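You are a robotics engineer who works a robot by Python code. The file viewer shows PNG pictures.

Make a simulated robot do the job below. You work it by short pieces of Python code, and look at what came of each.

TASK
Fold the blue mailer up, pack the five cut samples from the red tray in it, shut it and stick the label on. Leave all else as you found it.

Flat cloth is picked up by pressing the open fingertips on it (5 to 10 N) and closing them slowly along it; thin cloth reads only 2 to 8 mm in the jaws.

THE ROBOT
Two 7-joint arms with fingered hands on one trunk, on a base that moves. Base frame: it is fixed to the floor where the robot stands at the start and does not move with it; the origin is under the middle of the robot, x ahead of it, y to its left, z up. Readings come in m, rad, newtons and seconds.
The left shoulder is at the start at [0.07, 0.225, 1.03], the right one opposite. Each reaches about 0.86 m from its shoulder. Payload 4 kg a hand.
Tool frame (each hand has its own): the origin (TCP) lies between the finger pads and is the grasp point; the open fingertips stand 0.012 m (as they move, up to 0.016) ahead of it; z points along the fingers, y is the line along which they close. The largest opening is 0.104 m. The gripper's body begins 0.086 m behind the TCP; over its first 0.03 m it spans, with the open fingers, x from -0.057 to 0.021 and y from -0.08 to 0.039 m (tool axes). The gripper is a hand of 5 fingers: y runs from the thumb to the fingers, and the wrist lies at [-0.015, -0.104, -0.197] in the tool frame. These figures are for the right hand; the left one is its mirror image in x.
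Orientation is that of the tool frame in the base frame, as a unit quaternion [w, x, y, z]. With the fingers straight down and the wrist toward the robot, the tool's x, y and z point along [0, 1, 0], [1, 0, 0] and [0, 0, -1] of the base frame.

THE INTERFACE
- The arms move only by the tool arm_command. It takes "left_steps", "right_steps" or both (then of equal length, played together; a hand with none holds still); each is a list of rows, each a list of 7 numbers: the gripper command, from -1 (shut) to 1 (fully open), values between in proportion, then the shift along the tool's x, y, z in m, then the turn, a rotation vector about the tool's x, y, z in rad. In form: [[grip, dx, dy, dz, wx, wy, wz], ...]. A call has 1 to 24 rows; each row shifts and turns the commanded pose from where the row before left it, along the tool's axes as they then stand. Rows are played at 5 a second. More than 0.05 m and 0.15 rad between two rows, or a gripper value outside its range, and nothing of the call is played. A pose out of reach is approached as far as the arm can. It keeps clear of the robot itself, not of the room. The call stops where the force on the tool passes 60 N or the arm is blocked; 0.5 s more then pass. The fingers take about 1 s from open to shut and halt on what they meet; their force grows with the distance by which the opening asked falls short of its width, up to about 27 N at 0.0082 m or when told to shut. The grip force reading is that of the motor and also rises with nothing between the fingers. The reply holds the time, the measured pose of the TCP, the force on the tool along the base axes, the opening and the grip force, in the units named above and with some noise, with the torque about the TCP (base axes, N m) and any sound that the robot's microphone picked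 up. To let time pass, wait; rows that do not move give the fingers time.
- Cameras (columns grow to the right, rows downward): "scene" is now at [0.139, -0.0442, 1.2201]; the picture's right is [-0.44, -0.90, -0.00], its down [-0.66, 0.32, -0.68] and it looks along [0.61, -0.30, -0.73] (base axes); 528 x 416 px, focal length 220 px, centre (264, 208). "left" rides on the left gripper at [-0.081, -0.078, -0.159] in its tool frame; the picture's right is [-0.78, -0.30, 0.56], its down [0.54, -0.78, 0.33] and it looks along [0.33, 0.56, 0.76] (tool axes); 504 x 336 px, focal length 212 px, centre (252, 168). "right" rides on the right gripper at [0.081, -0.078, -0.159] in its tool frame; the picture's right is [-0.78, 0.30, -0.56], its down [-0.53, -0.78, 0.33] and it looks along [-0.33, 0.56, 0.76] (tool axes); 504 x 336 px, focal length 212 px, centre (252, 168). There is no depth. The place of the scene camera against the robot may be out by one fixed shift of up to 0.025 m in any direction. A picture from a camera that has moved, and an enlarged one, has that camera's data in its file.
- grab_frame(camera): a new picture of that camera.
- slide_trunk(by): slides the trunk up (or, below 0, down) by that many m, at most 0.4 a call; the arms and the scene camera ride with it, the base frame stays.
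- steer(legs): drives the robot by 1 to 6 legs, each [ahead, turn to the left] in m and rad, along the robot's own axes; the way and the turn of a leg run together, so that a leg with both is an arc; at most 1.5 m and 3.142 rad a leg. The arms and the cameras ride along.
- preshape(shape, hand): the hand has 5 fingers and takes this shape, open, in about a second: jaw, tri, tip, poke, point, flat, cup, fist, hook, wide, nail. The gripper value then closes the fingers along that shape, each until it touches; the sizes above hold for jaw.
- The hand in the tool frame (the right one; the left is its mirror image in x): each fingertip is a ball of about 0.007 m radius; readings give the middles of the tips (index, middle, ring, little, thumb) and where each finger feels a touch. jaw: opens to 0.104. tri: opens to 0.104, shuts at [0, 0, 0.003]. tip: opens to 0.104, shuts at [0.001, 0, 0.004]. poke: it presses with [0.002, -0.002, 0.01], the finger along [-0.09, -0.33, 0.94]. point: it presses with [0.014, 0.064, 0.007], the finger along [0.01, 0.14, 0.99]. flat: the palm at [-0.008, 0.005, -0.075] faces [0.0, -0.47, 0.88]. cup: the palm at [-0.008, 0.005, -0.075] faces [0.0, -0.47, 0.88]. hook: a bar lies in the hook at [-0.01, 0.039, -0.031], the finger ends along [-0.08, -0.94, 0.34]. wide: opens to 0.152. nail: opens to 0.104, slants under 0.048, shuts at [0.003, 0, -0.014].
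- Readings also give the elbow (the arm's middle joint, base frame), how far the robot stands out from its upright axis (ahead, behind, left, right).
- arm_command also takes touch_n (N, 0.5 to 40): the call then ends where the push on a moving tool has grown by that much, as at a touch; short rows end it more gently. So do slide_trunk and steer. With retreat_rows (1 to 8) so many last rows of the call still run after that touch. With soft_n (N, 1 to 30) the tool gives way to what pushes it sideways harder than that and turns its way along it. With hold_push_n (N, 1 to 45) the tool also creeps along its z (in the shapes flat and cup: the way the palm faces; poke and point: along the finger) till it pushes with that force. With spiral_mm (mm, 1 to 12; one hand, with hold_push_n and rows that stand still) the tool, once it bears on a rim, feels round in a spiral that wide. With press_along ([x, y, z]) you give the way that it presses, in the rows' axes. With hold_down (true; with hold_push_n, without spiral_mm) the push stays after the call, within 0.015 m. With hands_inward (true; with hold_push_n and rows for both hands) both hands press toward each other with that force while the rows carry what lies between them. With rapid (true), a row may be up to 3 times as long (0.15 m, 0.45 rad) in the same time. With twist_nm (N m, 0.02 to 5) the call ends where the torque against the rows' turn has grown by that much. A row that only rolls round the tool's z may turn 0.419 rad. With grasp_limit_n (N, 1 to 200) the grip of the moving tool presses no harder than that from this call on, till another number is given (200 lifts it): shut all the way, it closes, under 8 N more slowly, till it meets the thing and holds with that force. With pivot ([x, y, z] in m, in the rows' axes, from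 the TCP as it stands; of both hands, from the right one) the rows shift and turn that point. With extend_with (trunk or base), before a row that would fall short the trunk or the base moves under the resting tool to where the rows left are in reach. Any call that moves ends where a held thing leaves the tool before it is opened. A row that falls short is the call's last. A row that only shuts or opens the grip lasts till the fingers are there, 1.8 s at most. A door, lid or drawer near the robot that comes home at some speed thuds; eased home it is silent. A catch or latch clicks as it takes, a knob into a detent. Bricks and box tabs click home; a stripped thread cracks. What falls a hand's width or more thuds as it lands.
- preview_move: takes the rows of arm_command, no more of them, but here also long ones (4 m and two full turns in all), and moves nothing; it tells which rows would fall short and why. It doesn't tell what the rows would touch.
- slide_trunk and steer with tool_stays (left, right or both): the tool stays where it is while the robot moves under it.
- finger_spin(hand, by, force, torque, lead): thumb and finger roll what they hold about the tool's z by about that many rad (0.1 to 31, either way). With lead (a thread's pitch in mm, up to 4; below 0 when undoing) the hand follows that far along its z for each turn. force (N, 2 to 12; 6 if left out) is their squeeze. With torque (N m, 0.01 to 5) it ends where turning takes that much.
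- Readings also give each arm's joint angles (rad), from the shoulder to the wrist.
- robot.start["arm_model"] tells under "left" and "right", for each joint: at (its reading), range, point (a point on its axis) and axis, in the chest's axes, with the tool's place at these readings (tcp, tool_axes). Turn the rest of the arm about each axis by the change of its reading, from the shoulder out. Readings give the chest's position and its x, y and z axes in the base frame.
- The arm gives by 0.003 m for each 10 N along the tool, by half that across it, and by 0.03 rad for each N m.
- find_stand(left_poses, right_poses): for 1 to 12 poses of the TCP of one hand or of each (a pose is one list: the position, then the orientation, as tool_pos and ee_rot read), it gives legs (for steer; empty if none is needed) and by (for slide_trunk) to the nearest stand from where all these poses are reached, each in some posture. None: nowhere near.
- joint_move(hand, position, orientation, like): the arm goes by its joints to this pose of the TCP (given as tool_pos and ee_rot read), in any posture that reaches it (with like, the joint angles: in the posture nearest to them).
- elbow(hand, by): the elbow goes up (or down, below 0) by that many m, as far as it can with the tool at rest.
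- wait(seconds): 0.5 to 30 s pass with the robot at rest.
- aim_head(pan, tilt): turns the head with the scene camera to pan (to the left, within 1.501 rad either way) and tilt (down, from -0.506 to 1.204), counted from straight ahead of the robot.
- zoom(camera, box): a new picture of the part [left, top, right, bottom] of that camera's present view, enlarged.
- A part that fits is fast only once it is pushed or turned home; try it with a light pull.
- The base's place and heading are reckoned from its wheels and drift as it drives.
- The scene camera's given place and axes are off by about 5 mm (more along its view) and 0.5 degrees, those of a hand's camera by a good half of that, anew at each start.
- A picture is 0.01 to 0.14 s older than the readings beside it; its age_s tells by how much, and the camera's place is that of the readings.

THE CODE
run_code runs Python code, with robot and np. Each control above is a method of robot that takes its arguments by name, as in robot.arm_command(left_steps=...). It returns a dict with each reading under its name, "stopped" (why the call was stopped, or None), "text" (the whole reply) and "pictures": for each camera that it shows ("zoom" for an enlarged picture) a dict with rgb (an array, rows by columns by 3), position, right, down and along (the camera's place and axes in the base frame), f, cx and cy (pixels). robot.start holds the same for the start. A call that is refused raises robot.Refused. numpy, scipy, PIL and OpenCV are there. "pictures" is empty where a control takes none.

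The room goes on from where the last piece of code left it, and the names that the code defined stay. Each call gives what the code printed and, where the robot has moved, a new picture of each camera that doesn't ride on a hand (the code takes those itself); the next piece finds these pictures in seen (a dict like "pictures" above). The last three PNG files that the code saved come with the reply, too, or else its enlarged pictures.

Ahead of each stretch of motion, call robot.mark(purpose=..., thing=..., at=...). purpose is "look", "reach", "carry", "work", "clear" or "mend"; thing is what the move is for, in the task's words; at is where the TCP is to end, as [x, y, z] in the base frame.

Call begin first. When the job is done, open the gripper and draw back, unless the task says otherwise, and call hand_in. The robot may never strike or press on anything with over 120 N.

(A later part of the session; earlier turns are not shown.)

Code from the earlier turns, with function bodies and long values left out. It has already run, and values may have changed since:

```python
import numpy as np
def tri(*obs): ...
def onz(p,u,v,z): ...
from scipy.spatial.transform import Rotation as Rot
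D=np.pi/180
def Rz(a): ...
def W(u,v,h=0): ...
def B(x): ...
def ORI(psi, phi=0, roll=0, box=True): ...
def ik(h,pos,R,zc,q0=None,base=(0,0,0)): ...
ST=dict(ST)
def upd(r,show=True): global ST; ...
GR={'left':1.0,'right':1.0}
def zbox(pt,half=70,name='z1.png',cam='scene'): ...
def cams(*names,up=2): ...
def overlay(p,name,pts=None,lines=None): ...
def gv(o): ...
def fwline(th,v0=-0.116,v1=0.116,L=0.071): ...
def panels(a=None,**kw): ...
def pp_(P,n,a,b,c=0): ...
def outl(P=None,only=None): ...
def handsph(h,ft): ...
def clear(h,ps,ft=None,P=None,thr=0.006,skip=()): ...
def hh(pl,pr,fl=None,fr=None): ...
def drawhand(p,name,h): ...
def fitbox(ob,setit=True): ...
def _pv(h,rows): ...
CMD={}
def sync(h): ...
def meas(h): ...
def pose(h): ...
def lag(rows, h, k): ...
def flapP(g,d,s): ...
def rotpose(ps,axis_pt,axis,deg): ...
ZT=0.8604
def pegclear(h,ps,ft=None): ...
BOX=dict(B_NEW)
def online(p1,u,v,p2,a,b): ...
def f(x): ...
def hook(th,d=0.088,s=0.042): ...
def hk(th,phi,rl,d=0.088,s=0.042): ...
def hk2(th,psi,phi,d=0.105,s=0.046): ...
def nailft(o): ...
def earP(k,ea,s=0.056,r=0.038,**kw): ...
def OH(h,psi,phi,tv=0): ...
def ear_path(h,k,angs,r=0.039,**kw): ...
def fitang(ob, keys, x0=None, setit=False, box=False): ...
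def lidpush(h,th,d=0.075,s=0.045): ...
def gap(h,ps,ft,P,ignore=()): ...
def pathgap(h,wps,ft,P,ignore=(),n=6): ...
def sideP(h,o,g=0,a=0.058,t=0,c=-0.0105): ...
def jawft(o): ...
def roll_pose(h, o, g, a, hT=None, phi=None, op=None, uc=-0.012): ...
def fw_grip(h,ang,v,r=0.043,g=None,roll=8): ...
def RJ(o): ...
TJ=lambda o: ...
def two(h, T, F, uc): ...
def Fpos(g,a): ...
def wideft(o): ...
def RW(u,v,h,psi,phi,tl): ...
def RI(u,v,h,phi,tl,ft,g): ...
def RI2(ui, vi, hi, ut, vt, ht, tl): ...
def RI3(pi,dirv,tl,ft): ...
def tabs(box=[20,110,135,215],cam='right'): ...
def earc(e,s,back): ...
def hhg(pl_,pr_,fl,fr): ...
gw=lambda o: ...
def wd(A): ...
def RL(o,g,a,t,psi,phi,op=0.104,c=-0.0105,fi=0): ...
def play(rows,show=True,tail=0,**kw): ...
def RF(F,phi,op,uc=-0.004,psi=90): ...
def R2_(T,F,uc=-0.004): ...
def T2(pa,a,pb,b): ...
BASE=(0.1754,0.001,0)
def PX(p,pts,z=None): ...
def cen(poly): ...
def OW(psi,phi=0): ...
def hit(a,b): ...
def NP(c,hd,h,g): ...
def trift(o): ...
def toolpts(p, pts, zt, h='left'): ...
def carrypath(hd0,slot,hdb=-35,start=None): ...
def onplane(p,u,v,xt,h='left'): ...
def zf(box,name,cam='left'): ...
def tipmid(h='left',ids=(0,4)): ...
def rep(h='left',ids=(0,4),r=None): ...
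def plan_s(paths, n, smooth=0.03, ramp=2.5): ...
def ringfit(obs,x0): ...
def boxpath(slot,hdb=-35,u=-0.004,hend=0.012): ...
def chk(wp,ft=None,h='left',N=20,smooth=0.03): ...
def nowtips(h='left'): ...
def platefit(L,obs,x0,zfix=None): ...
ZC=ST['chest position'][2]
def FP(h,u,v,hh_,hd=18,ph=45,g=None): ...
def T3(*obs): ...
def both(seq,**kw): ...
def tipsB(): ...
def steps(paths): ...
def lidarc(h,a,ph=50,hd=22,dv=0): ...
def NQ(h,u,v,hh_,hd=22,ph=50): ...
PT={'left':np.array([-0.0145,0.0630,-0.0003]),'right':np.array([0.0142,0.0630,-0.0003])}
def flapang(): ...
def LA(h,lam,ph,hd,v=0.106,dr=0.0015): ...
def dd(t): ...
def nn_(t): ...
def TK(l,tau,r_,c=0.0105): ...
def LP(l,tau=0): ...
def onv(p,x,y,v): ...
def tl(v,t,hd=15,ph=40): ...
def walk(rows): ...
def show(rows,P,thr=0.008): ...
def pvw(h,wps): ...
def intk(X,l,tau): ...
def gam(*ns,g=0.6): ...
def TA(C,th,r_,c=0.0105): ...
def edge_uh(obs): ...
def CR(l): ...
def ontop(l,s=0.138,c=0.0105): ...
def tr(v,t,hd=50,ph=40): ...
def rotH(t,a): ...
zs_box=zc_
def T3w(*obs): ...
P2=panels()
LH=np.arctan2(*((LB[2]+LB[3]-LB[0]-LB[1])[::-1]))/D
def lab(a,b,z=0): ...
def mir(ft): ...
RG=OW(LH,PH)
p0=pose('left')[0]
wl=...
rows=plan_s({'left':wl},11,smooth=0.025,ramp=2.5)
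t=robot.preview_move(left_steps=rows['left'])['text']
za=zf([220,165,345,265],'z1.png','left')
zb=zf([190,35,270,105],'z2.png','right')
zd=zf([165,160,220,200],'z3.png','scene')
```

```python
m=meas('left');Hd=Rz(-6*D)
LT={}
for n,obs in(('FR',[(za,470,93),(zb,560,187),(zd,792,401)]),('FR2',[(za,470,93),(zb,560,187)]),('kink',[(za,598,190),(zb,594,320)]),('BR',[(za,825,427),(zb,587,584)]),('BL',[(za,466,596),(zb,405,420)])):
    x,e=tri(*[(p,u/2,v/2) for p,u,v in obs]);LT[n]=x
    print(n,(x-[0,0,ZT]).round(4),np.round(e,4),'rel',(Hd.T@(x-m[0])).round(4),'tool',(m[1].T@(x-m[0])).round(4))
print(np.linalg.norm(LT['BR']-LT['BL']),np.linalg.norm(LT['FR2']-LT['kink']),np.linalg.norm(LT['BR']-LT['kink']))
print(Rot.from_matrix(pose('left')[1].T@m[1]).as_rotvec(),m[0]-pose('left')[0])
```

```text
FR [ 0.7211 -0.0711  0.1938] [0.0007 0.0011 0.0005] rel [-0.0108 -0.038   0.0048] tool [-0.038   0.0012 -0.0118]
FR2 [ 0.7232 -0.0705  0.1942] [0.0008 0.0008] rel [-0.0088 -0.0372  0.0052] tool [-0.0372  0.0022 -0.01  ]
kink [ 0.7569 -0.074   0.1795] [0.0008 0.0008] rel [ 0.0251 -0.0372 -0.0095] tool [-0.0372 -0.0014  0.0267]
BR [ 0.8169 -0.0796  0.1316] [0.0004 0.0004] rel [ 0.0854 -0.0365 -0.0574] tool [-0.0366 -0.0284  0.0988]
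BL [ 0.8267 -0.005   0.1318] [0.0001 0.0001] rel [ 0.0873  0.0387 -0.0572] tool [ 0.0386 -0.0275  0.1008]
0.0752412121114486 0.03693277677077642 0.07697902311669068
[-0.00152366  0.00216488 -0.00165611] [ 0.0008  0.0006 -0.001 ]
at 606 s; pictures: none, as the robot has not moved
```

```python
x,e=tri((za,303/2,313/2),(zb,395/2,150/2));print('thumb IP side',(m[1].T@(x-m[0])).round(4),e)
S=handsph('left',ST['left_fingertips']);print(S[(S[:,4]>=4)&(S[:,4]<5)].round(3))
for ph in(62,66,70,74):
    for hz in(0.100,0.108,0.144):
        ps=(W(-0.043 if hz<0.12 else -0.031,-0.020,hz),ORI(0,ph))
        print(ph,hz,clear('left',ps,P=P2,thr=0.012),round(ik('left',ps[0],ps[1],ZC,ST['left_joint angles'],BASE)[2],2),pvw('left',[ps])[:90])
pl=(W(-0.043,-0.020,0.106),ORI(0,66))
for hd,ph in((60,20),(75,20),(90,20),(75,15),(60,25)):
    print(hd,ph)
    for u,v in((0.045,0.02),(0.005,0.02),(-0.05,0.02),(-0.05,-0.008),(0.045,-0.008),(-0.05,0.048)):
        ps=FP('right',u,v,0.079+u*0.04,hd,ph);s=ik('right',ps[0],ps[1],ZC,ST['right_joint angles'],BASE)
        print('   ',u,v,clear('right',ps,P=P2,thr=0.008),hh(pl,ps),np.round(s[1:3],2))
```

```text
thumb IP side [-0.0104 -0.0163 -0.0189] [0.0003 0.0003]
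[[-2.0e-03 -2.5e-02 -9.5e-02  1.7e-02  4.0e+00]
 [-2.0e-03 -2.6e-02 -8.4e-02  1.6e-02  4.0e+00]
 [-2.0e-03 -2.7e-02 -7.2e-02  1.4e-02  4.0e+00]
 [-2.0e-03 -2.7e-02 -6.1e-02  1.2e-02  4.0e+00]
 [-2.0e-03 -2.8e-02 -4.9e-02  1.1e-02  4.0e+00]
 [-2.0e-03 -2.6e-02 -4.0e-02  1.0e-02  4.1e+00]
 [-1.0e-03 -2.5e-02 -3.1e-02  1.0e-02  4.1e+00]
 [-1.0e-03 -2.3e-02 -2.3e-02  1.0e-02  4.1e+00]
 [-1.0e-03 -2.1e-02 -1.4e-02  9.0e-03  4.1e+00]
 [-1.0e-03 -1.7e-02 -1.0e-02  8.0e-03  4.2e+00]
 [-1.0e-03 -1.3e-02 -6.0e-03  8.0e-03  4.2e+00]
 [-1.0e-03 -9.0e-03 -2.0e-03  8.0e-03  4.2e+00]
 [-1.0e-03 -5.0e-03  1.0e-03  7.0e-03  4.3e+00]]
62 0.1 front/thumb:10 lid/thumb:7 0.28 every row is in reach
62 0.108  0.28 every row is in reach
62 0.144  0.27 every row is in reach
66 0.1 front/thumb:9 lid/thumb:6 tuck/thumb:11 0.27 every row is in reach
66 0.108  0.28 every row is in reach
66 0.144  0.27 every row is in reach
70 0.1 front/thumb:7 lid/thumb:4 tuck/thumb:9 0.27 left hand would fall short: row 1 (row 1: the arm would meet the robot's body; short by 0.
70 0.108  0.27 every row is in reach
70 0.144  0.27 every row is in reach
74 0.1 front/thumb:4 lid/thumb:3 tuck/thumb:7 0.26 left hand would fall short: row 1 (row 1: the arm would meet the robot's body; short by 0.
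74 0.108 front/thumb:12 lid/thumb:11 0.26 left hand would fall short: row 1 (row 1: the arm would meet the robot's body; short by 0.
74 0.144  0.27 every row is in reach
60 20
    0.045 0.02 lid/idx:1 lid/idxT:-3 lid/thumb:1 hands 52 idx/thumb [0.   0.65]
    0.005 0.02 lid/idx:1 lid/idxT:-3 lid/thumb:1 hands 20 idx/idx [0.01 0.53]
    -0.05 0.02 front/thumb:0 lid/idx:1 lid/idxT:-3 lid/thumb:2 tuck/thumb:4 hands -6 thumb/idx [0.01 0.39]
    -0.05 -0.008 front/thumb:0 lid/idx:1 lid/idxT:-3 lid/thumb:2 tuck/thumb:4 hands -13 thumb/thumb [0.09 0.36]
    0.045 -0.008 lid/idx:1 lid/idxT:-3 lid/thumb:1 hands 41 idx/thumb [0.   0.62]
    -0.05 0.048 front/thumb:0 lid/idx:1 lid/idxT:-3 lid/thumb:2 tuck/thumb:4 oR/thumb:5 sR/mid:7 sR/thumb:3 iR/thumb:3 hands 19 thumb/idx [0.01 0.43]
75 20
    0.045 0.02 lid/idx:1 lid/idxT:-3 lid/thumb:0 hands 62 idx/thumb [0.   0.86]
    0.005 0.02 lid/idx:1 lid/idxT:-3 lid/thumb:0 hands 26 idx/idx [0.   0.73]
    -0.05 0.02 front/thumb:6 lid/idx:1 lid/idxT:-3 lid/thumb:-0 tuck/thumb:5 sR/thumb:7 hands -5 thumb/idx [0.   0.56]
    -0.05 -0.008 front/thumb:6 lid/idx:1 lid/idxT:-3 lid/thumb:-0 tuck/thumb:5 hands -9 thumb/thumb [0.01 0.53]
    0.045 -0.008 lid/idx:1 lid/idxT:-3 lid/thumb:0 hands 56 idx/thumb [0.   0.83]
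    -0.05 0.048 front/thumb:6 eFR/thumb:7 lid/idx:1 lid/idxT:-3 lid/thumb:-0 dR/thumb:4 tuck/thumb:5 oR/thumb:0 sR/mid:7 sR/thumb:-4 iR/thumb:-4 hands 19 thumb/idx [0.   0.61]
90 20
    0.045 0.02 lid/idx:1 lid/idxT:-3 lid/thumb:-0 hands 70 idx/idx [0.01 0.72]
    0.005 0.02 lid/idx:1 lid/idxT:-3 lid/thumb:-0 hands 31 idx/idx [0.   0.76]
    -0.05 0.02 lid/idx:0 lid/idxT:-3 lid/thumb:-1 sR/thumb:6 iR/thumb:8 hands -4 thumb/idx [0.   0.74]
    -0.05 -0.008 lid/idx:0 lid/idxT:-3 lid/thumb:-1 hands -11 idx/idx [0.   0.71]
    0.045 -0.008 lid/idx:1 lid/idxT:-3 lid/thumb:-0 hands 66 idx/thumb [0.   0.76]
    -0.05 0.048 eFR/thumb:7 lid/idx:0 lid/idxT:-3 lid/thumb:-1 dR/thumb:2 oR/thumb:-1 sR/mid:7 sR/thumb:-5 iR/thumb:-5 hands 19 thumb/idx [0.   0.79]
75 15
    0.045 0.02 lid/idx:1 lid/idxT:-3 lid/thumb:5 hands 61 idx/thumb [0.   0.82]
    0.005 0.02 lid/idx:1 lid/idxT:-3 lid/thumb:5 hands 26 idx/idx [0.   0.68]
    -0.05 0.02 lid/idx:1 lid/idxT:-3 lid/thumb:5 hands -7 thumb/idx [0.   0.51]
    -0.05 -0.008 lid/idx:1 lid/idxT:-3 lid/thumb:5 hands -11 idx/idx [0.   0.48]
    0.045 -0.008 lid/idx:1 lid/idxT:-3 lid/thumb:5 hands 56 idx/thumb [0.   0.79]
    -0.05 0.048 lid/idx:1 lid/idxT:-3 lid/thumb:5 oR/thumb:6 sR/thumb:0 iR/thumb:1 hands 19 thumb/idx [0.   0.55]
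60 25
    0.045 0.02 lid/idx:1 lid/idxT:-3 lid/mid:7 lid/thumb:-4 sR/ring:7 sR/thumb:6 iR/thumb:8 hands 52 idx/thumb [0.   0.69]
    0.005 0.02 lid/idx:1 lid/idxT:-3 lid/mid:7 lid/thumb:-4 sR/mid:7 sR/ring:5 sR/thumb:5 iR/mid:7 iR/ring:8 iR/thumb:6 hands 20 idx/idx [0.   0.58]
    -0.05 0.02 front/thumb:-5 lid/idx:0 lid/idxT:-3 lid/mid:7 lid/thumb:-1 tuck/thumb:-1 oR/ring:7 sR/mid:6 sR/ring:3 iR/mid:6 iR/ring:6 hands -5 thumb/idx [0.   0.44]
    -0.05 -0.008 front/thumb:-5 lid/idx:0 lid/idxT:-3 lid/mid:7 lid/thumb:-1 tuck/thumb:-1 hands -9 thumb/thumb [0.01 0.41]
    0.045 -0.008 lid/idx:1 lid/idxT:-3 lid/mid:7 lid/thumb:-4 hands 44 idx/thumb [0.   0.66]
    -0.05 0.048 front/thumb:-5 eFR/thumb:5 lid/idx:0 lid/idxT:-3 lid/thumb:-1 tuck/thumb:-1 oR/mid:4 oR/thumb:0 sR/mid:2 sR/thumb:1 iR/mid:7 iR/thumb:1 hands 19 thumb/idx [0.   0.49]
at 606 s; pictures: scene
```

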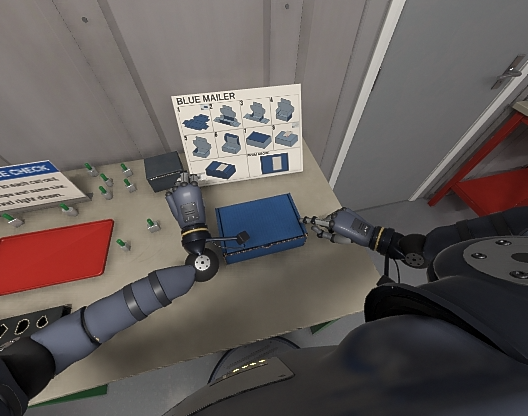

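```python
wl=[(W(0.015,0.045,0.172),ORI(1.2,72),-1),(W(-0.031,-0.0205,0.146),ORI(0.3,72),-1)]
wr=[FP('right',-0.01,0.108,0.128,58,22),FP('right',0.036,0.098,0.122,75,10)]
rows=plan_s({'left':wl,'right':wr},10,smooth=0.03,ramp=2.5)
w=walk(rows)
for a,b in zip(w['left'],w['right']):print(B(a[0]).round(3),gap('left',a,ST['left_fingertips'],P2),gap('right',b,ST['right_fingertips'],P2),hh(a,b))
t=robot.preview_move(left_steps=rows['left'],right_steps=rows['right'])['text'];print(t[:200].split('\n')[0])
if t.startswith('every'):
    robot.mark(purpose='carry',thing='label',at=W(-0.043,-0.020,0.104).tolist())
    r=play(rows,tail=2);rep('left',(0,1,4))
    P0=cams('scene','left','right')
```

```text
[0.091 0.15  0.186] (54, 'oL/wrist') (34, 'sR/idx') hands 136 cam/idx
[0.08  0.136 0.184] (52, 'oL/wrist') (35, 'oR/thumb') hands 128 cam/idx
[0.064 0.113 0.181] (54, 'sL/wrist') (37, 'sR/idx') hands 122 cam/idx
[0.047 0.09  0.178] (59, 'sL/wrist') (39, 'sR/idx') hands 124 cam/idx
[0.03  0.066 0.175] (67, 'front/wrist') (40, 'sR/idx') hands 132 cam/thumb
[0.014 0.043 0.17 ] (70, 'front/wrist') (39, 'sR/idx') hands 134 thumb/idx
[-0.002  0.02   0.162] (64, 'lid/thumb') (38, 'sR/idx') hands 110 idx/idx
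[-0.018 -0.002  0.153] (56, 'lid/thumb') (37, 'sR/idx') hands 91 idx/idx
[-0.028 -0.016  0.148] (51, 'lid/thumb') (37, 'sR/idx') hands 85 idx/idx
[-0.031 -0.021  0.146] (49, 'lid/thumb') (36, 'sR/idx') hands 84 idx/idx
every row is in reach
t 609.6 stopped: None
  left box [-0.0329 -0.0205  0.1453] F [-0.4, -0.2, -0.1] T [0.0, -0.01, -0.01] op 0.0037 ff 9.1 q [ 0.46 -0.13 -1.67  1.41 -1.44 -1.53  1.66]
  right box [ 0.0325 -0.1614  0.1118] F [0.4, -1.2, 0.5] T [0.0, 0.01, -0.01] op 0.0 ff 0.1 q [ 0.82  1.39 -1.18  1.71 -0.92  0.81  1.85]
   > left_mean force: [0.4, -0.05, -0.21]
   > left_touch: [[-0.0083, 0.0002, 0.0025], [0.0089, 0.0013, 0.0021], -, -, [-0.0002, -0.0003, 0.0017]]
   > right_mean force: [-0.04, -0.13, 0.26]
   > left joints allow a turn about the tool's z of: [2.967, 0.0]
   > right joints allow a turn about the tool's z of: [0.524, -5.236]
tipsW [[0.5867, -0.1985, 0.1534], [0.5897, -0.1811, 0.1532], [0.5829, -0.1907, 0.1428]] tool [[-0.0083, 0.0063, 0.0028], [0.0093, 0.0062, 0.0034], [-0.0011, -0.0053, 0.0015]] op 0.0037 ff 9.1 touch [[-0.0083, 0.0002, 0.0025], [0.0089, 0.0013, 0.0021], None, None, [-0.0002, -0.0003, 0.0017]]
at 610 s; pictures: scene, scene.png, left.png, right.png
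```

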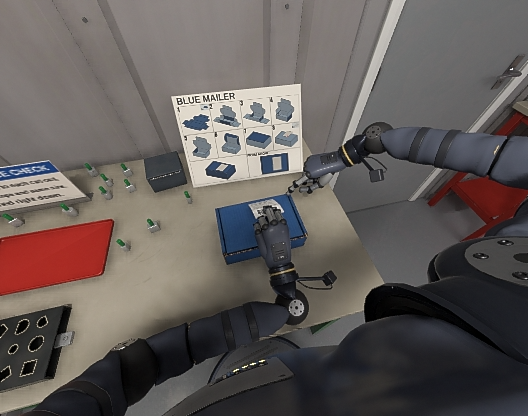

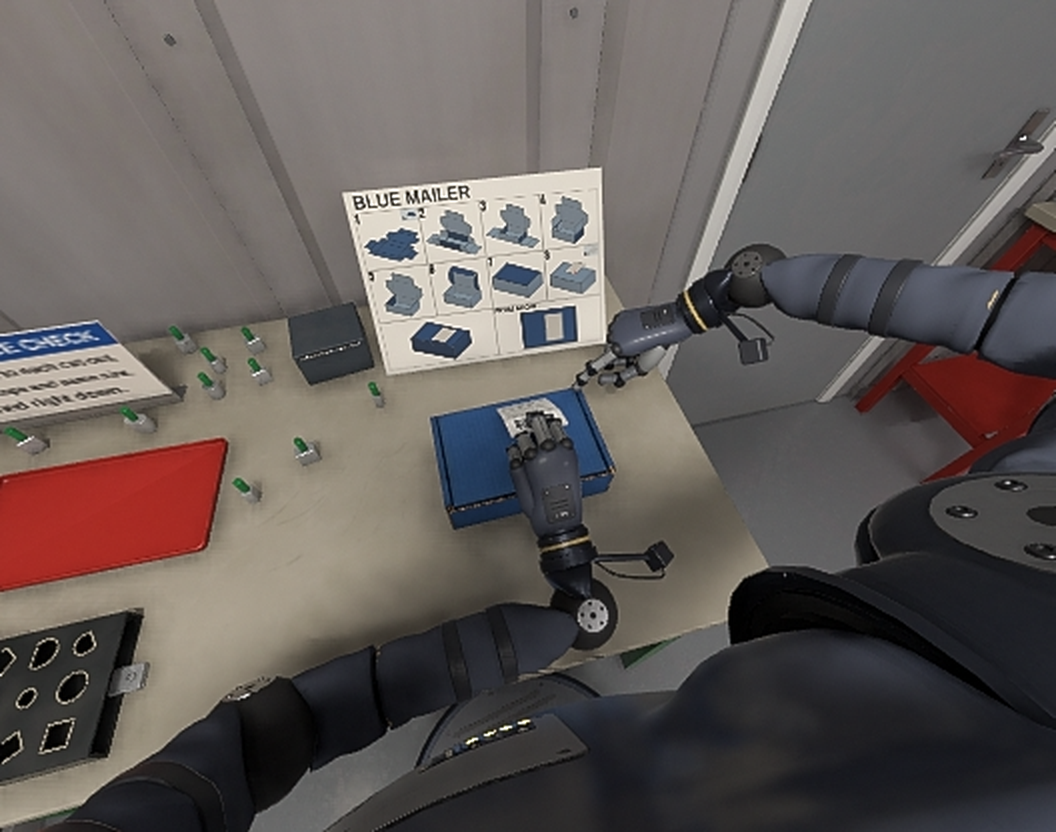

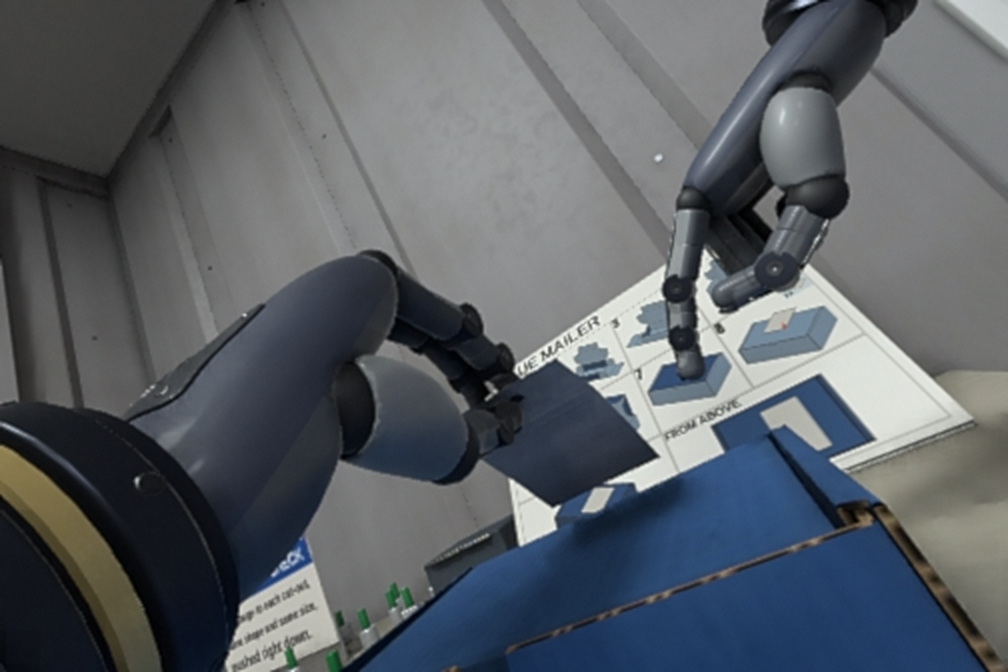

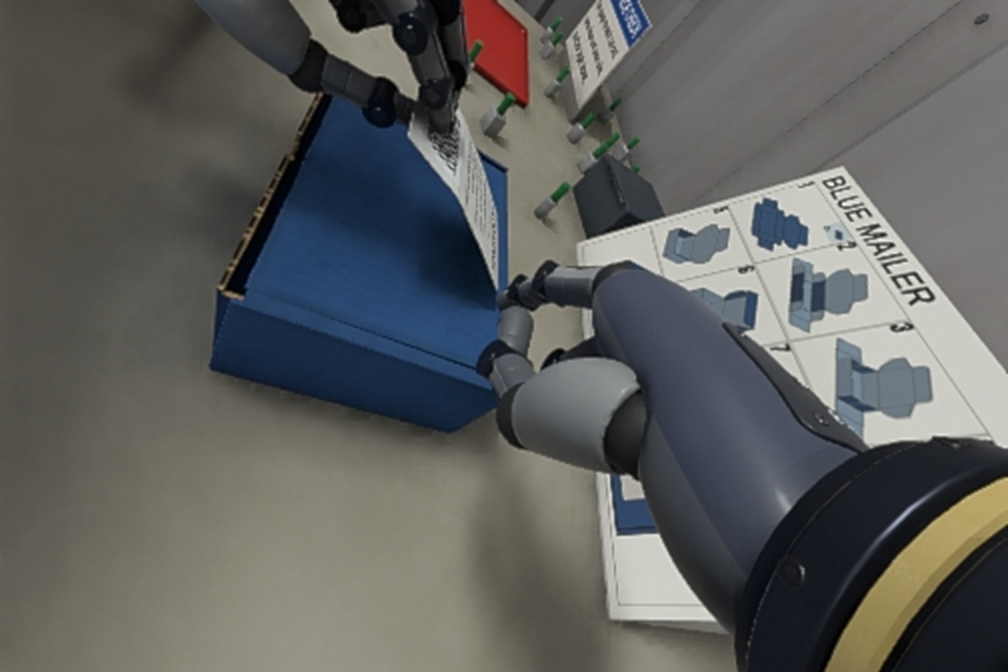

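```python
za=zf([255,170,455,300],'z1.png','left');zb=zf([100,35,280,200],'z2.png','right');zd=zbox(W(0,0,0.07),55,'z3.png');gam('z1.png','z2.png',g=0.6)
```

```text
at 610 s; pictures: z3.png, z1.png, z2.png
```

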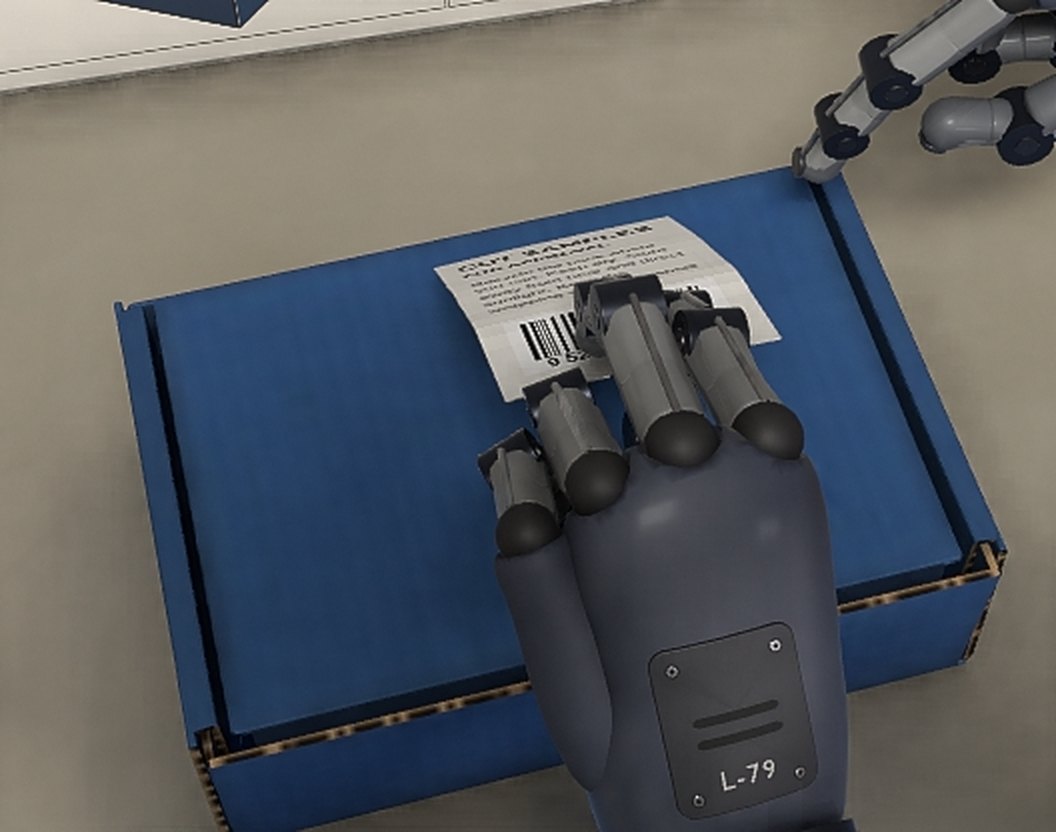

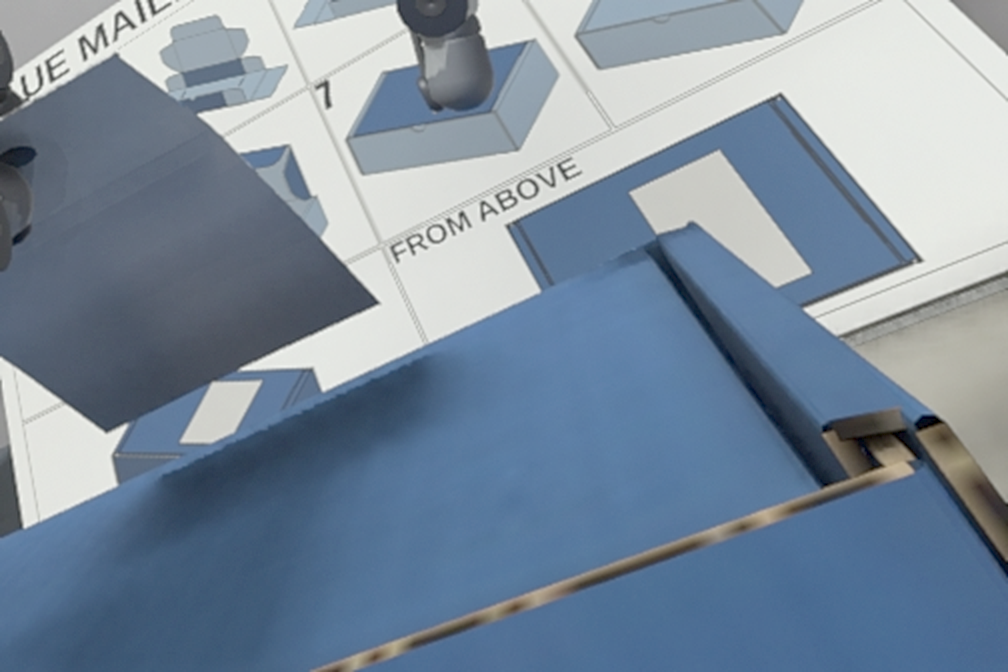

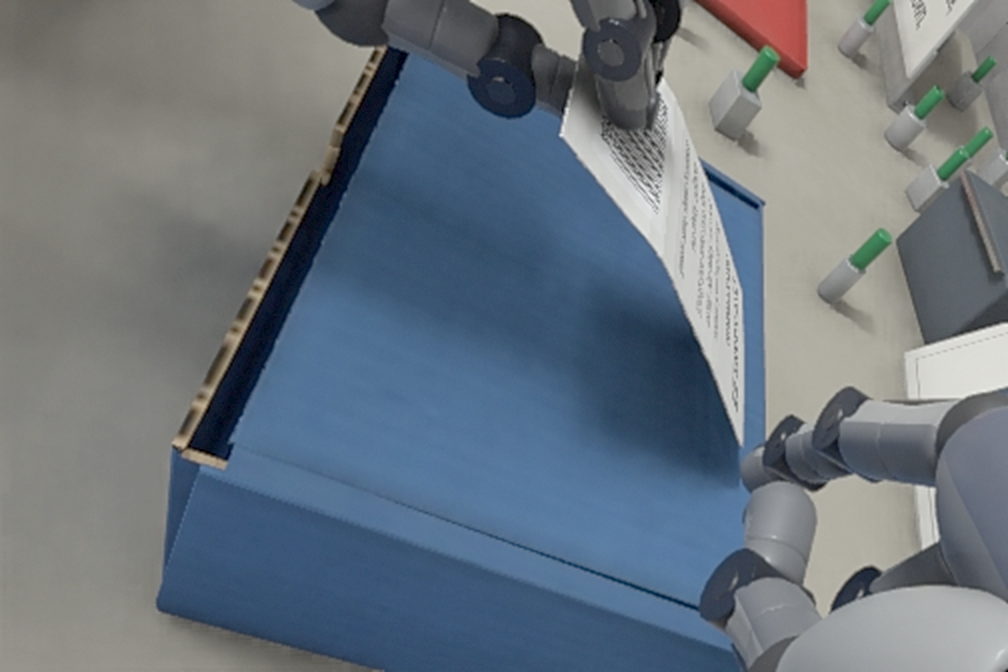

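```python
print('lab BR',T3((za,380,302),(zb,742,448),(zd,668,216)),T3((za,380,302),(zb,742,448)))
print('lab BL',T3((za,108,431),(zd,434,268)),T3((za,108,431),(zb,742,285),(zd,434,268)))
print('lab FR',T3((za,117,54),(zb,561,136),(zd,781,339)))
print('lab FL',T3((zb,585,42),(zd,505,402)))
print('box BL',T3((zb,764,203),(zd,117,304)))
print('box BR',T3((za,694,223),(zs_box,797,182)))
print('box FR (front wall end)',T3((za,916,468),(zb,180,446),(zd,998,568)))
print('box FR outer',T3((za,940,425),(zb,204,468),(zd,1005,548)))
print('notch R',T3((P0[1],508,650),(zb,316,178)))
print('lid FR',T3((zb,230,441),(zd,960,560)))
print('lid BL',T3((zb,756,208),(zd,152,306)),'lid BR',T3((za,648,250),(zs_box,770,194)))
for n,pt,h in(('BL',(117,304),0.0755),('FR',(1005,548),0.075),('FL',(190,748),0.075),('lidFL',(232,735),0.068)):
    print(n,B(onz(zd,pt[0]/2,pt[1]/2,BOX['o'][2]+h)).round(4))
```

```text
lab BR (array([ 0.0525, -0.0572,  0.0877]), array([0.0007, 0.0009, 0.0003])) (array([ 0.0528, -0.0569,  0.0875]), array([0.0008, 0.0008]))
lab BL (array([0.0529, 0.0179, 0.0874]), array([0.0006, 0.0006])) (array([0.0511, 0.0183, 0.0895]), array([0.0025, 0.0024, 0.0004]))
lab FR (array([-0.0413, -0.0586,  0.149 ]), array([0.0014, 0.0015, 0.0003]))
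lab FL (array([-0.0353,  0.0158,  0.1369]), array([0.0014, 0.0014]))
box BL (array([0.0766, 0.1162, 0.073 ]), array([0.0004, 0.0004]))
box BR (array([ 0.0749, -0.1217,  0.0712]), array([0.0005, 0.0005]))
box FR (front wall end) (array([-0.0858, -0.1157,  0.0717]), array([0.0005, 0.0004, 0.0006]))
box FR outer (array([-0.0802, -0.1197,  0.0723]), array([0.0006, 0.0007, 0.0007]))
notch R (array([-0.0848, -0.0136,  0.0719]), array([0.0001, 0.0001]))
lid FR (array([-0.0782, -0.1075,  0.0686]), array([0.0004, 0.0004]))
lid BL (array([0.0712, 0.1057, 0.0746]), array([0., 0.])) lid BR (array([ 0.0727, -0.1106,  0.0705]), array([0.0004, 0.0004]))
BL [0.0742 0.1161 0.0755]
FR [-0.0815 -0.1195  0.075 ]
FL [-0.0799  0.1182  0.075 ]
lidFL [-0.0758  0.1069  0.068 ]
at 610 s; pictures: none, as the robot has not moved
```

```python
seq=((-0.031,0.141,72,-0.4),(-0.031,0.134,72,-0.8),(-0.0325,0.127,71.5,-0.8),(-0.037,0.1195,70.5,-0.8),(-0.040,0.112,69,-0.8),(-0.042,0.1065,67.5,-0.8),(-0.0427,0.104,67,-0.8))
wl=[(W(u,-0.0205,z),ORI(hd,ph),-1) for u,z,ph,hd in seq]
wr=[FP('right',0.038,0.050,0.112,75,10),FP('right',0.040,0.0215,0.094,75,10)]
rows={'left':steps({'left':wl})['left'],'right':plan_s({'right':wr},7,smooth=0.02,ramp=2)['right']}
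w=walk(rows)
for a,b in zip(w['left'],w['right']):print(B(a[0]).round(3),B(b[0]+b[1]@PT['right']).round(3),gap('left',a,ST['left_fingertips'],P2),gap('right',b,ST['right_fingertips'],P2),hh(a,b))
t=robot.preview_move(left_steps=rows['left'],right_steps=rows['right'])['text'];print(t[:250].split('\n')[0])
```

```text
[-0.031 -0.021  0.141] [ 0.036 -0.094  0.121] (44, 'lid/thumb') (37, 'sR/idx') hands 81 idx/idx
[-0.031 -0.021  0.134] [ 0.037 -0.082  0.119] (37, 'lid/thumb') (36, 'lid/idx') hands 72 idx/idx
[-0.032 -0.021  0.127] [ 0.037 -0.066  0.115] (30, 'lid/thumb') (32, 'lid/idx') hands 63 idx/idx
[-0.037 -0.02   0.12 ] [ 0.038 -0.05   0.11 ] (23, 'lid/thumb') (27, 'lid/idx') hands 61 idx/idx
[-0.04  -0.02   0.112] [ 0.039 -0.035  0.103] (17, 'lid/thumb') (20, 'lid/idx') hands 59 idx/thumb
[-0.042 -0.02   0.107] [ 0.04  -0.025  0.096] (12, 'lid/thumb') (13, 'lid/idx') hands 56 idx/thumb
[-0.043 -0.02   0.104] [ 0.04  -0.021  0.094] (9, 'lid/thumb') (11, 'lid/idx') hands 56 idx/thumb
every row is in reach
at 610 s; pictures: scene
```

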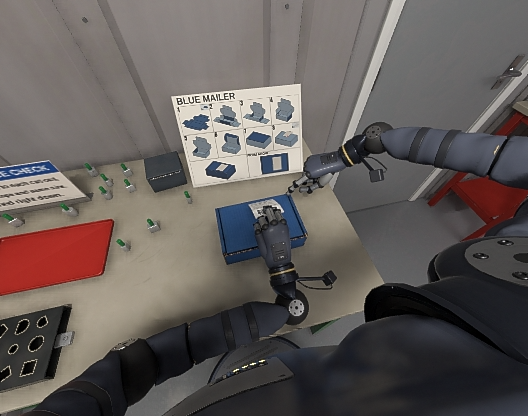

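```python
r=play(rows);rep('left',(0,1,4))
za=zf([235,160,435,300],'z1.png','left');zb=zf([100,35,300,220],'z2.png','right');zd=zbox(W(0,0,0.07),55,'z3.png');gam('z1.png','z2.png',g=0.6)
```

```text
t 611.4 stopped: None
  left box [-0.0433 -0.0202  0.1027] F [0.3, 0.0, 0.1] T [0.03, -0.03, 0.0] op 0.0043 ff 9.4 q [ 0.42 -0.12 -1.7   1.37 -1.39 -1.53  1.72]
  right box [ 0.0383 -0.0837  0.084 ] F [-0.6, 0.0, -0.1] T [-0.02, 0.01, 0.0] op 0.0 ff 0.0 q [ 0.85  1.23 -1.24  1.77 -1.14  0.69  2.08]
   > left_touch: [[-0.0086, 0.001, 0.0028], [0.0095, 0.0016, 0.0021], -, -, [0.0, 0.0001, 0.0018]]
   > left joints allow a turn about the tool's z of: [2.967, 0.0]
   > right joints allow a turn about the tool's z of: [0.349, -5.76]
tipsW [[0.5766, -0.1972, 0.1091], [0.58, -0.1795, 0.1101], [0.5722, -0.1887, 0.1002]] tool [[-0.0088, 0.0051, 0.0034], [0.0093, 0.0062, 0.0034], [-0.0011, -0.0053, 0.0015]] op 0.0043 ff 9.4 touch [[-0.0086, 0.001, 0.0028], [0.0095, 0.0016, 0.0021], None, None, [0.0, 0.0001, 0.0018]]
at 611 s; pictures: scene, z3.png, z1.png, z2.png
```

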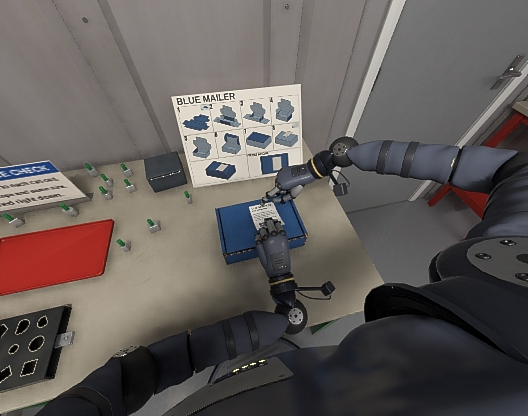

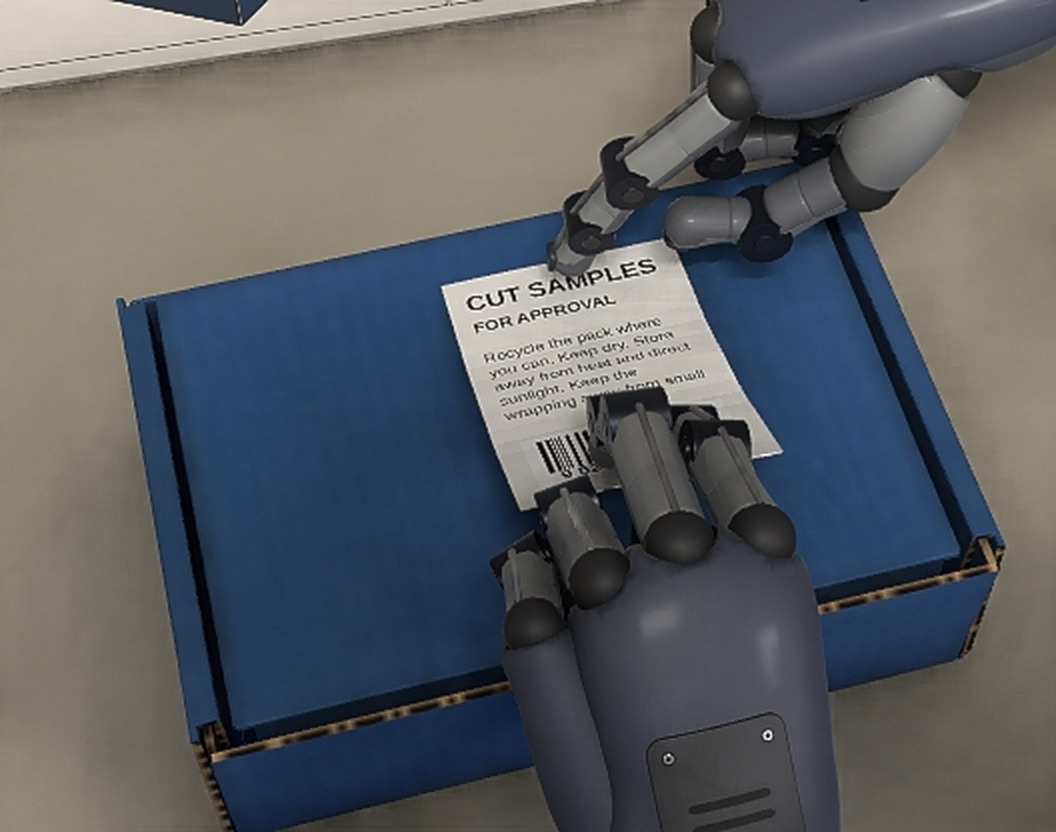

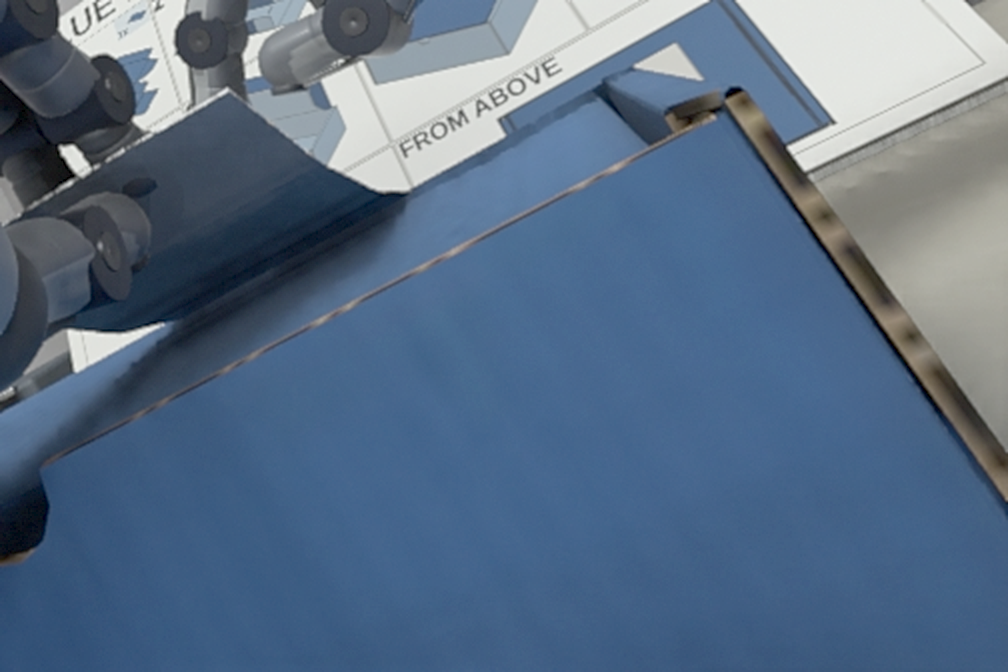

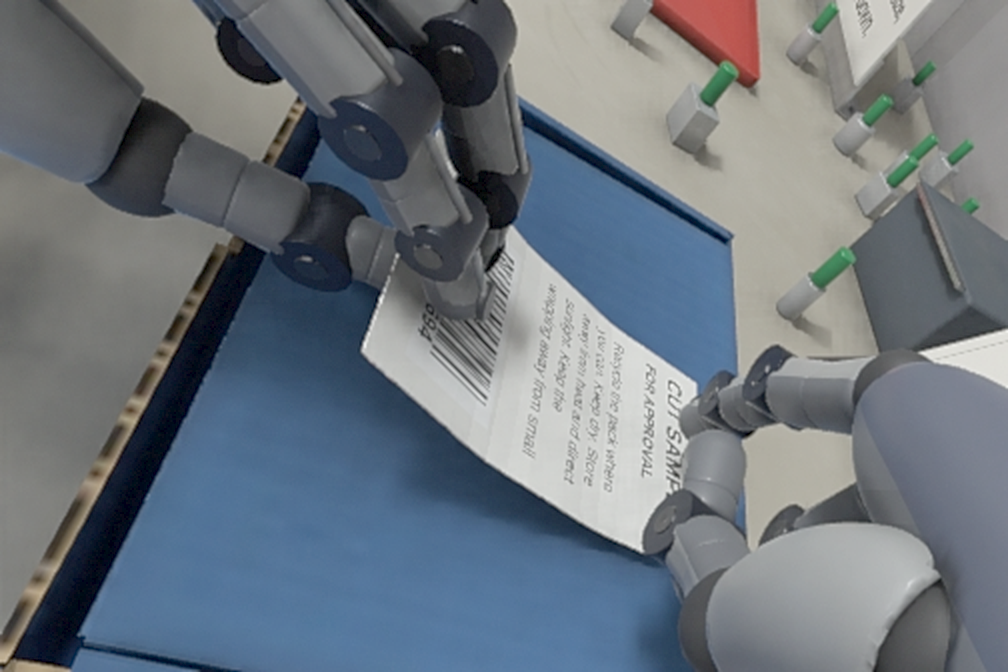

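```python
for n,pt,h in(('boxBL',(118,301),0.0755),('boxFR',(1004,544),0.075),('boxFL',(192,742),0.075),('labBL',(442,286),0.073),('lab far edge',(640,244),0.073),('back edge',(440,237),0.0735)):
    print(n,B(onz(zd,pt[0]/2,pt[1]/2,BOX['o'][2]+h)).round(4))
print('FR',T3((za,229,89),(zb,361,350),(zd,783,453)),'BL',T3((zb,697,385),(zd,442,286)),'BR',onv(za,408,193,-0.059))
```

```text
boxBL [0.0742 0.1164 0.0755]
boxFR [-0.0816 -0.1197  0.075 ]
boxFL [-0.0797  0.1181  0.075 ]
labBL [0.0544 0.0164 0.073 ]
lab far edge [ 0.0537 -0.0491  0.073 ]
back edge [0.0734 0.0125 0.0735]
FR (array([-0.0531, -0.0587,  0.1077]), array([0.001 , 0.0011, 0.0003])) BL (array([0.055 , 0.0164, 0.0731]), array([0.0005, 0.0005])) BR [ 0.0511 -0.059   0.072 ]
at 611 s; pictures: none, as the robot has not moved
```

```python
wr=[FP('right',0.042,0.0212,0.088,75,10),FP('right',0.044,0.0212,0.083,75,10),FP('right',0.045,0.0212,0.080,75,10),FP('right',0.045,0.0212,0.0775,75,10)]
robot.mark(purpose='work',thing='label',at=FP('right',0.028,0.0212,0.080,75,10)[0].tolist())
r=play(steps({'right':wr}),touch_n=2.5);tipsB()
CMD.pop('right',None)
p,R=pose('right');U_=Rz(BOX['a'])
def slide(d_list,h='right'):
    # shifts in box axes along the lid's slope
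    p,R=pose(h);out=[]
    for du,dv in d_list:out.append([GR[h]]+list(map(float,R.T@(U_@np.array([du,dv,du*0.03]))))+[0,0,0])
    return out
r=upd(robot.arm_command(right_steps=slide([(0,0),(0,0),(-0.005,0),(-0.007,0),(-0.005,0)]),hold_push_n=4,hold_down=True));CMD.pop('right',None);tipsB()
za=zf([235,160,435,300],'z1.png','left');zb=zf([100,35,300,220],'z2.png','right');zd=zbox(W(0,0,0.07),55,'z3.png');gam('z1.png','z2.png',g=0.6)
```

```text
t 612.7 stopped: None
  left box [-0.0433 -0.02    0.1027] F [0.2, -0.4, -0.4] T [0.01, 0.02, 0.02] op 0.0024 ff 8.3 q [ 0.42 -0.12 -1.7   1.37 -1.39 -1.53  1.72]
  right box [ 0.0419 -0.084   0.066 ] F [0.2, -0.7, 1.9] T [0.08, -0.01, 0.0] op 0.0 ff 0.0 q [ 0.82  1.2  -1.25  1.72 -1.13  0.68  2.03]
   > left_touch: [[-0.0089, -0.0003, 0.0038], [0.008, 0.0004, 0.0016], -, -, [0.0004, 0.0002, 0.0014]]
   > right_touch: [[0.0136, 0.0621, 0.0047], -, -, -, -]
   > right joints allow a turn about the tool's z of: [0.349, -5.76]
left idx [-0.0383 -0.0289  0.1061] tool [-0.0088, 0.0051, 0.0034] touch [[-0.0089, -0.0003, 0.0038], [0.008, 0.0004, 0.0016], None, None, [0.0004, 0.0002, 0.0014]] Fmean [ 0.3 -0.4 -0.4]
right idx [ 0.0443 -0.0196  0.0772] tool [0.0142, 0.0639, -0.0001] touch [[0.0136, 0.0621, 0.0047], None, None, None, None] Fmean [ 0.3 -0.7  1.9]
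t 614.2 stopped: None
  left box [-0.0438 -0.0202  0.103 ] F [-0.6, -0.1, 0.9] T [-0.01, 0.02, 0.0] op 0.0022 ff 8.8 q [ 0.42 -0.12 -1.7   1.37 -1.39 -1.53  1.72]
  right box [ 0.0273 -0.0822  0.0658] F [1.8, -0.9, 3.6] T [0.22, -0.07, -0.05] op 0.0958 ff 0.0 q [ 0.8   1.23 -1.25  1.77 -1.14  0.64  2.05]
   > left_touch: [[-0.0087, 0.0005, 0.003], [0.0083, 0.0, 0.0016], -, -, [0.0001, -0.0003, 0.0013]]
   > right_still pressing with: 4
   > right_touch: [[0.0134, 0.0613, 0.0048], -, -, -, -]
   > right joints allow a turn about the tool's z of: [0.175, -5.76]
left idx [-0.0385 -0.0299  0.1065] tool [-0.0096, 0.0053, 0.0037] touch [[-0.0087, 0.0005, 0.003], [0.0083, 0.0, 0.0016], None, None, [0.0001, -0.0003, 0.0013]] Fmean [-0.6 -0.2  0.9]
right idx [ 0.0308 -0.0193  0.078 ] tool [0.013, 0.0628, -0.001] touch [[0.0134, 0.0613, 0.0048], None, None, None, None] Fmean [ 1.9 -0.6  3.6]
at 614 s; pictures: scene, z3.png, z1.png, z2.png
```

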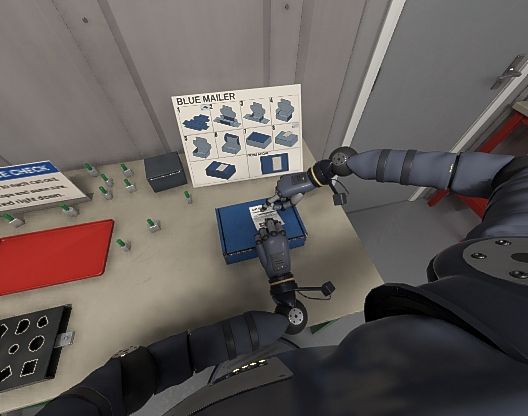

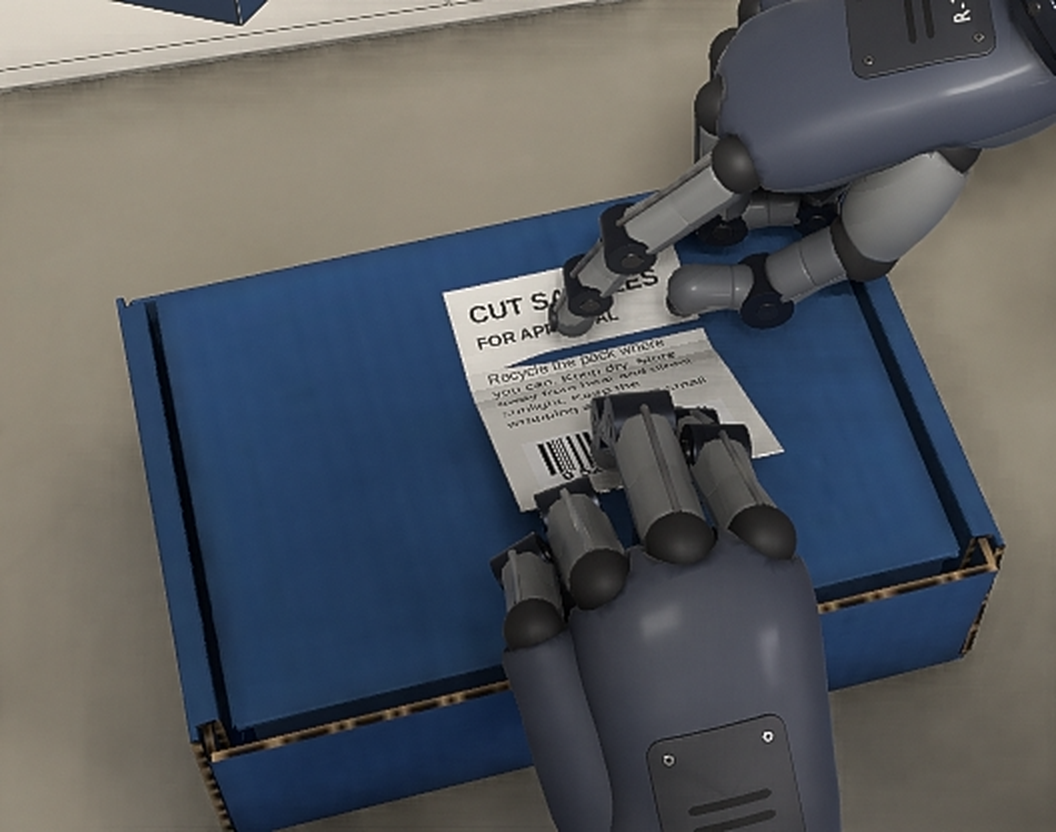

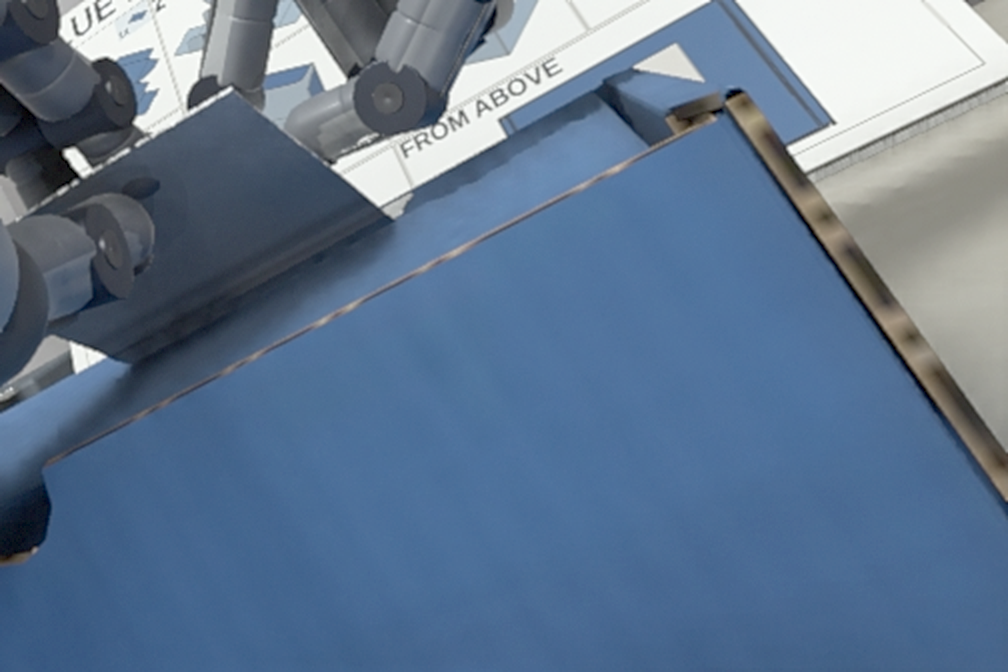

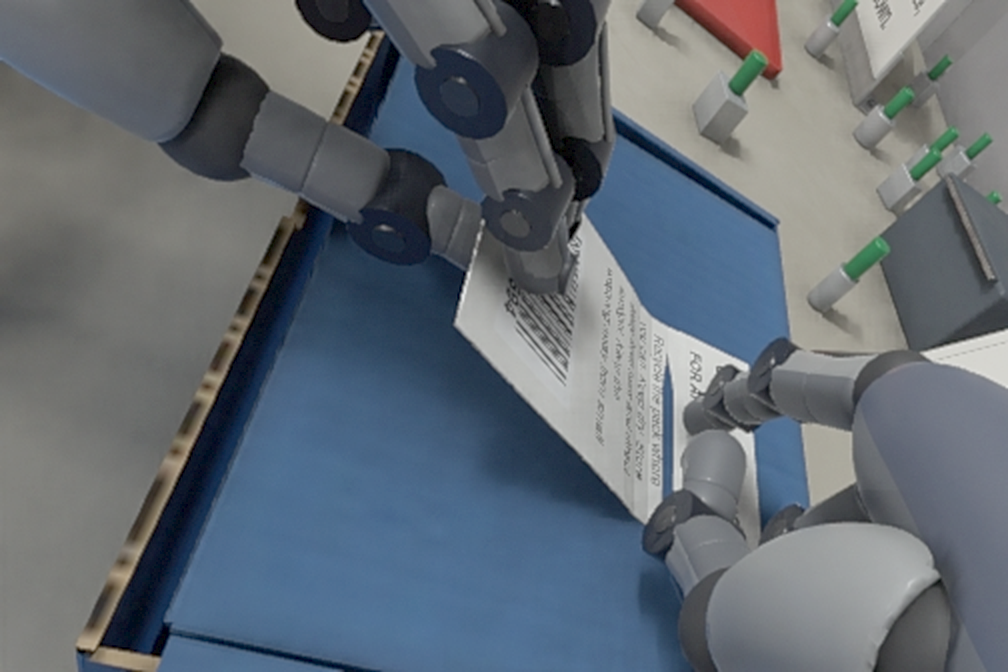

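```python
wl=[(W(-0.044,-0.0205,0.105),ORI(-0.8,66),gv(0.012)),(W(-0.050,-0.0200,0.106),ORI(-1,65),gv(0.020)),(W(-0.062,-0.018,0.107),ORI(-3,63),gv(0.022)),(W(-0.075,-0.014,0.109),ORI(-7,60),gv(0.022)),(W(-0.083,-0.008,0.112),ORI(-11,58),gv(0.022))]
rows=steps({'left':wl})
for a,x in zip(walk(rows)['left'],rows['left']):
    ft=trift((x[0]+1)*0.052);print(B(a[0]).round(3),gap('left',a,ft,P2),hh(a,pose('right'),ft),round(np.linalg.norm(x[4:]),3))
t=robot.preview_move(left_steps=rows['left'])['text'];print(t[:250].split('\n')[0])
```

```text
[-0.044 -0.02   0.105] (5, 'lid/thumb') hands 45 idx/thumb 0.017
[-0.05  -0.02   0.106] (4, 'lid/thumb') hands 50 idx/thumb 0.018
[-0.062 -0.018  0.107] (7, 'front/thumb') hands 61 idx/thumb 0.049
[-0.075 -0.014  0.109] (13, 'front/thumb') hands 74 idx/thumb 0.087
[-0.083 -0.008  0.112] (19, 'front/thumb') hands 84 idx/thumb 0.078
every row is in reach
at 614 s; pictures: scene
```

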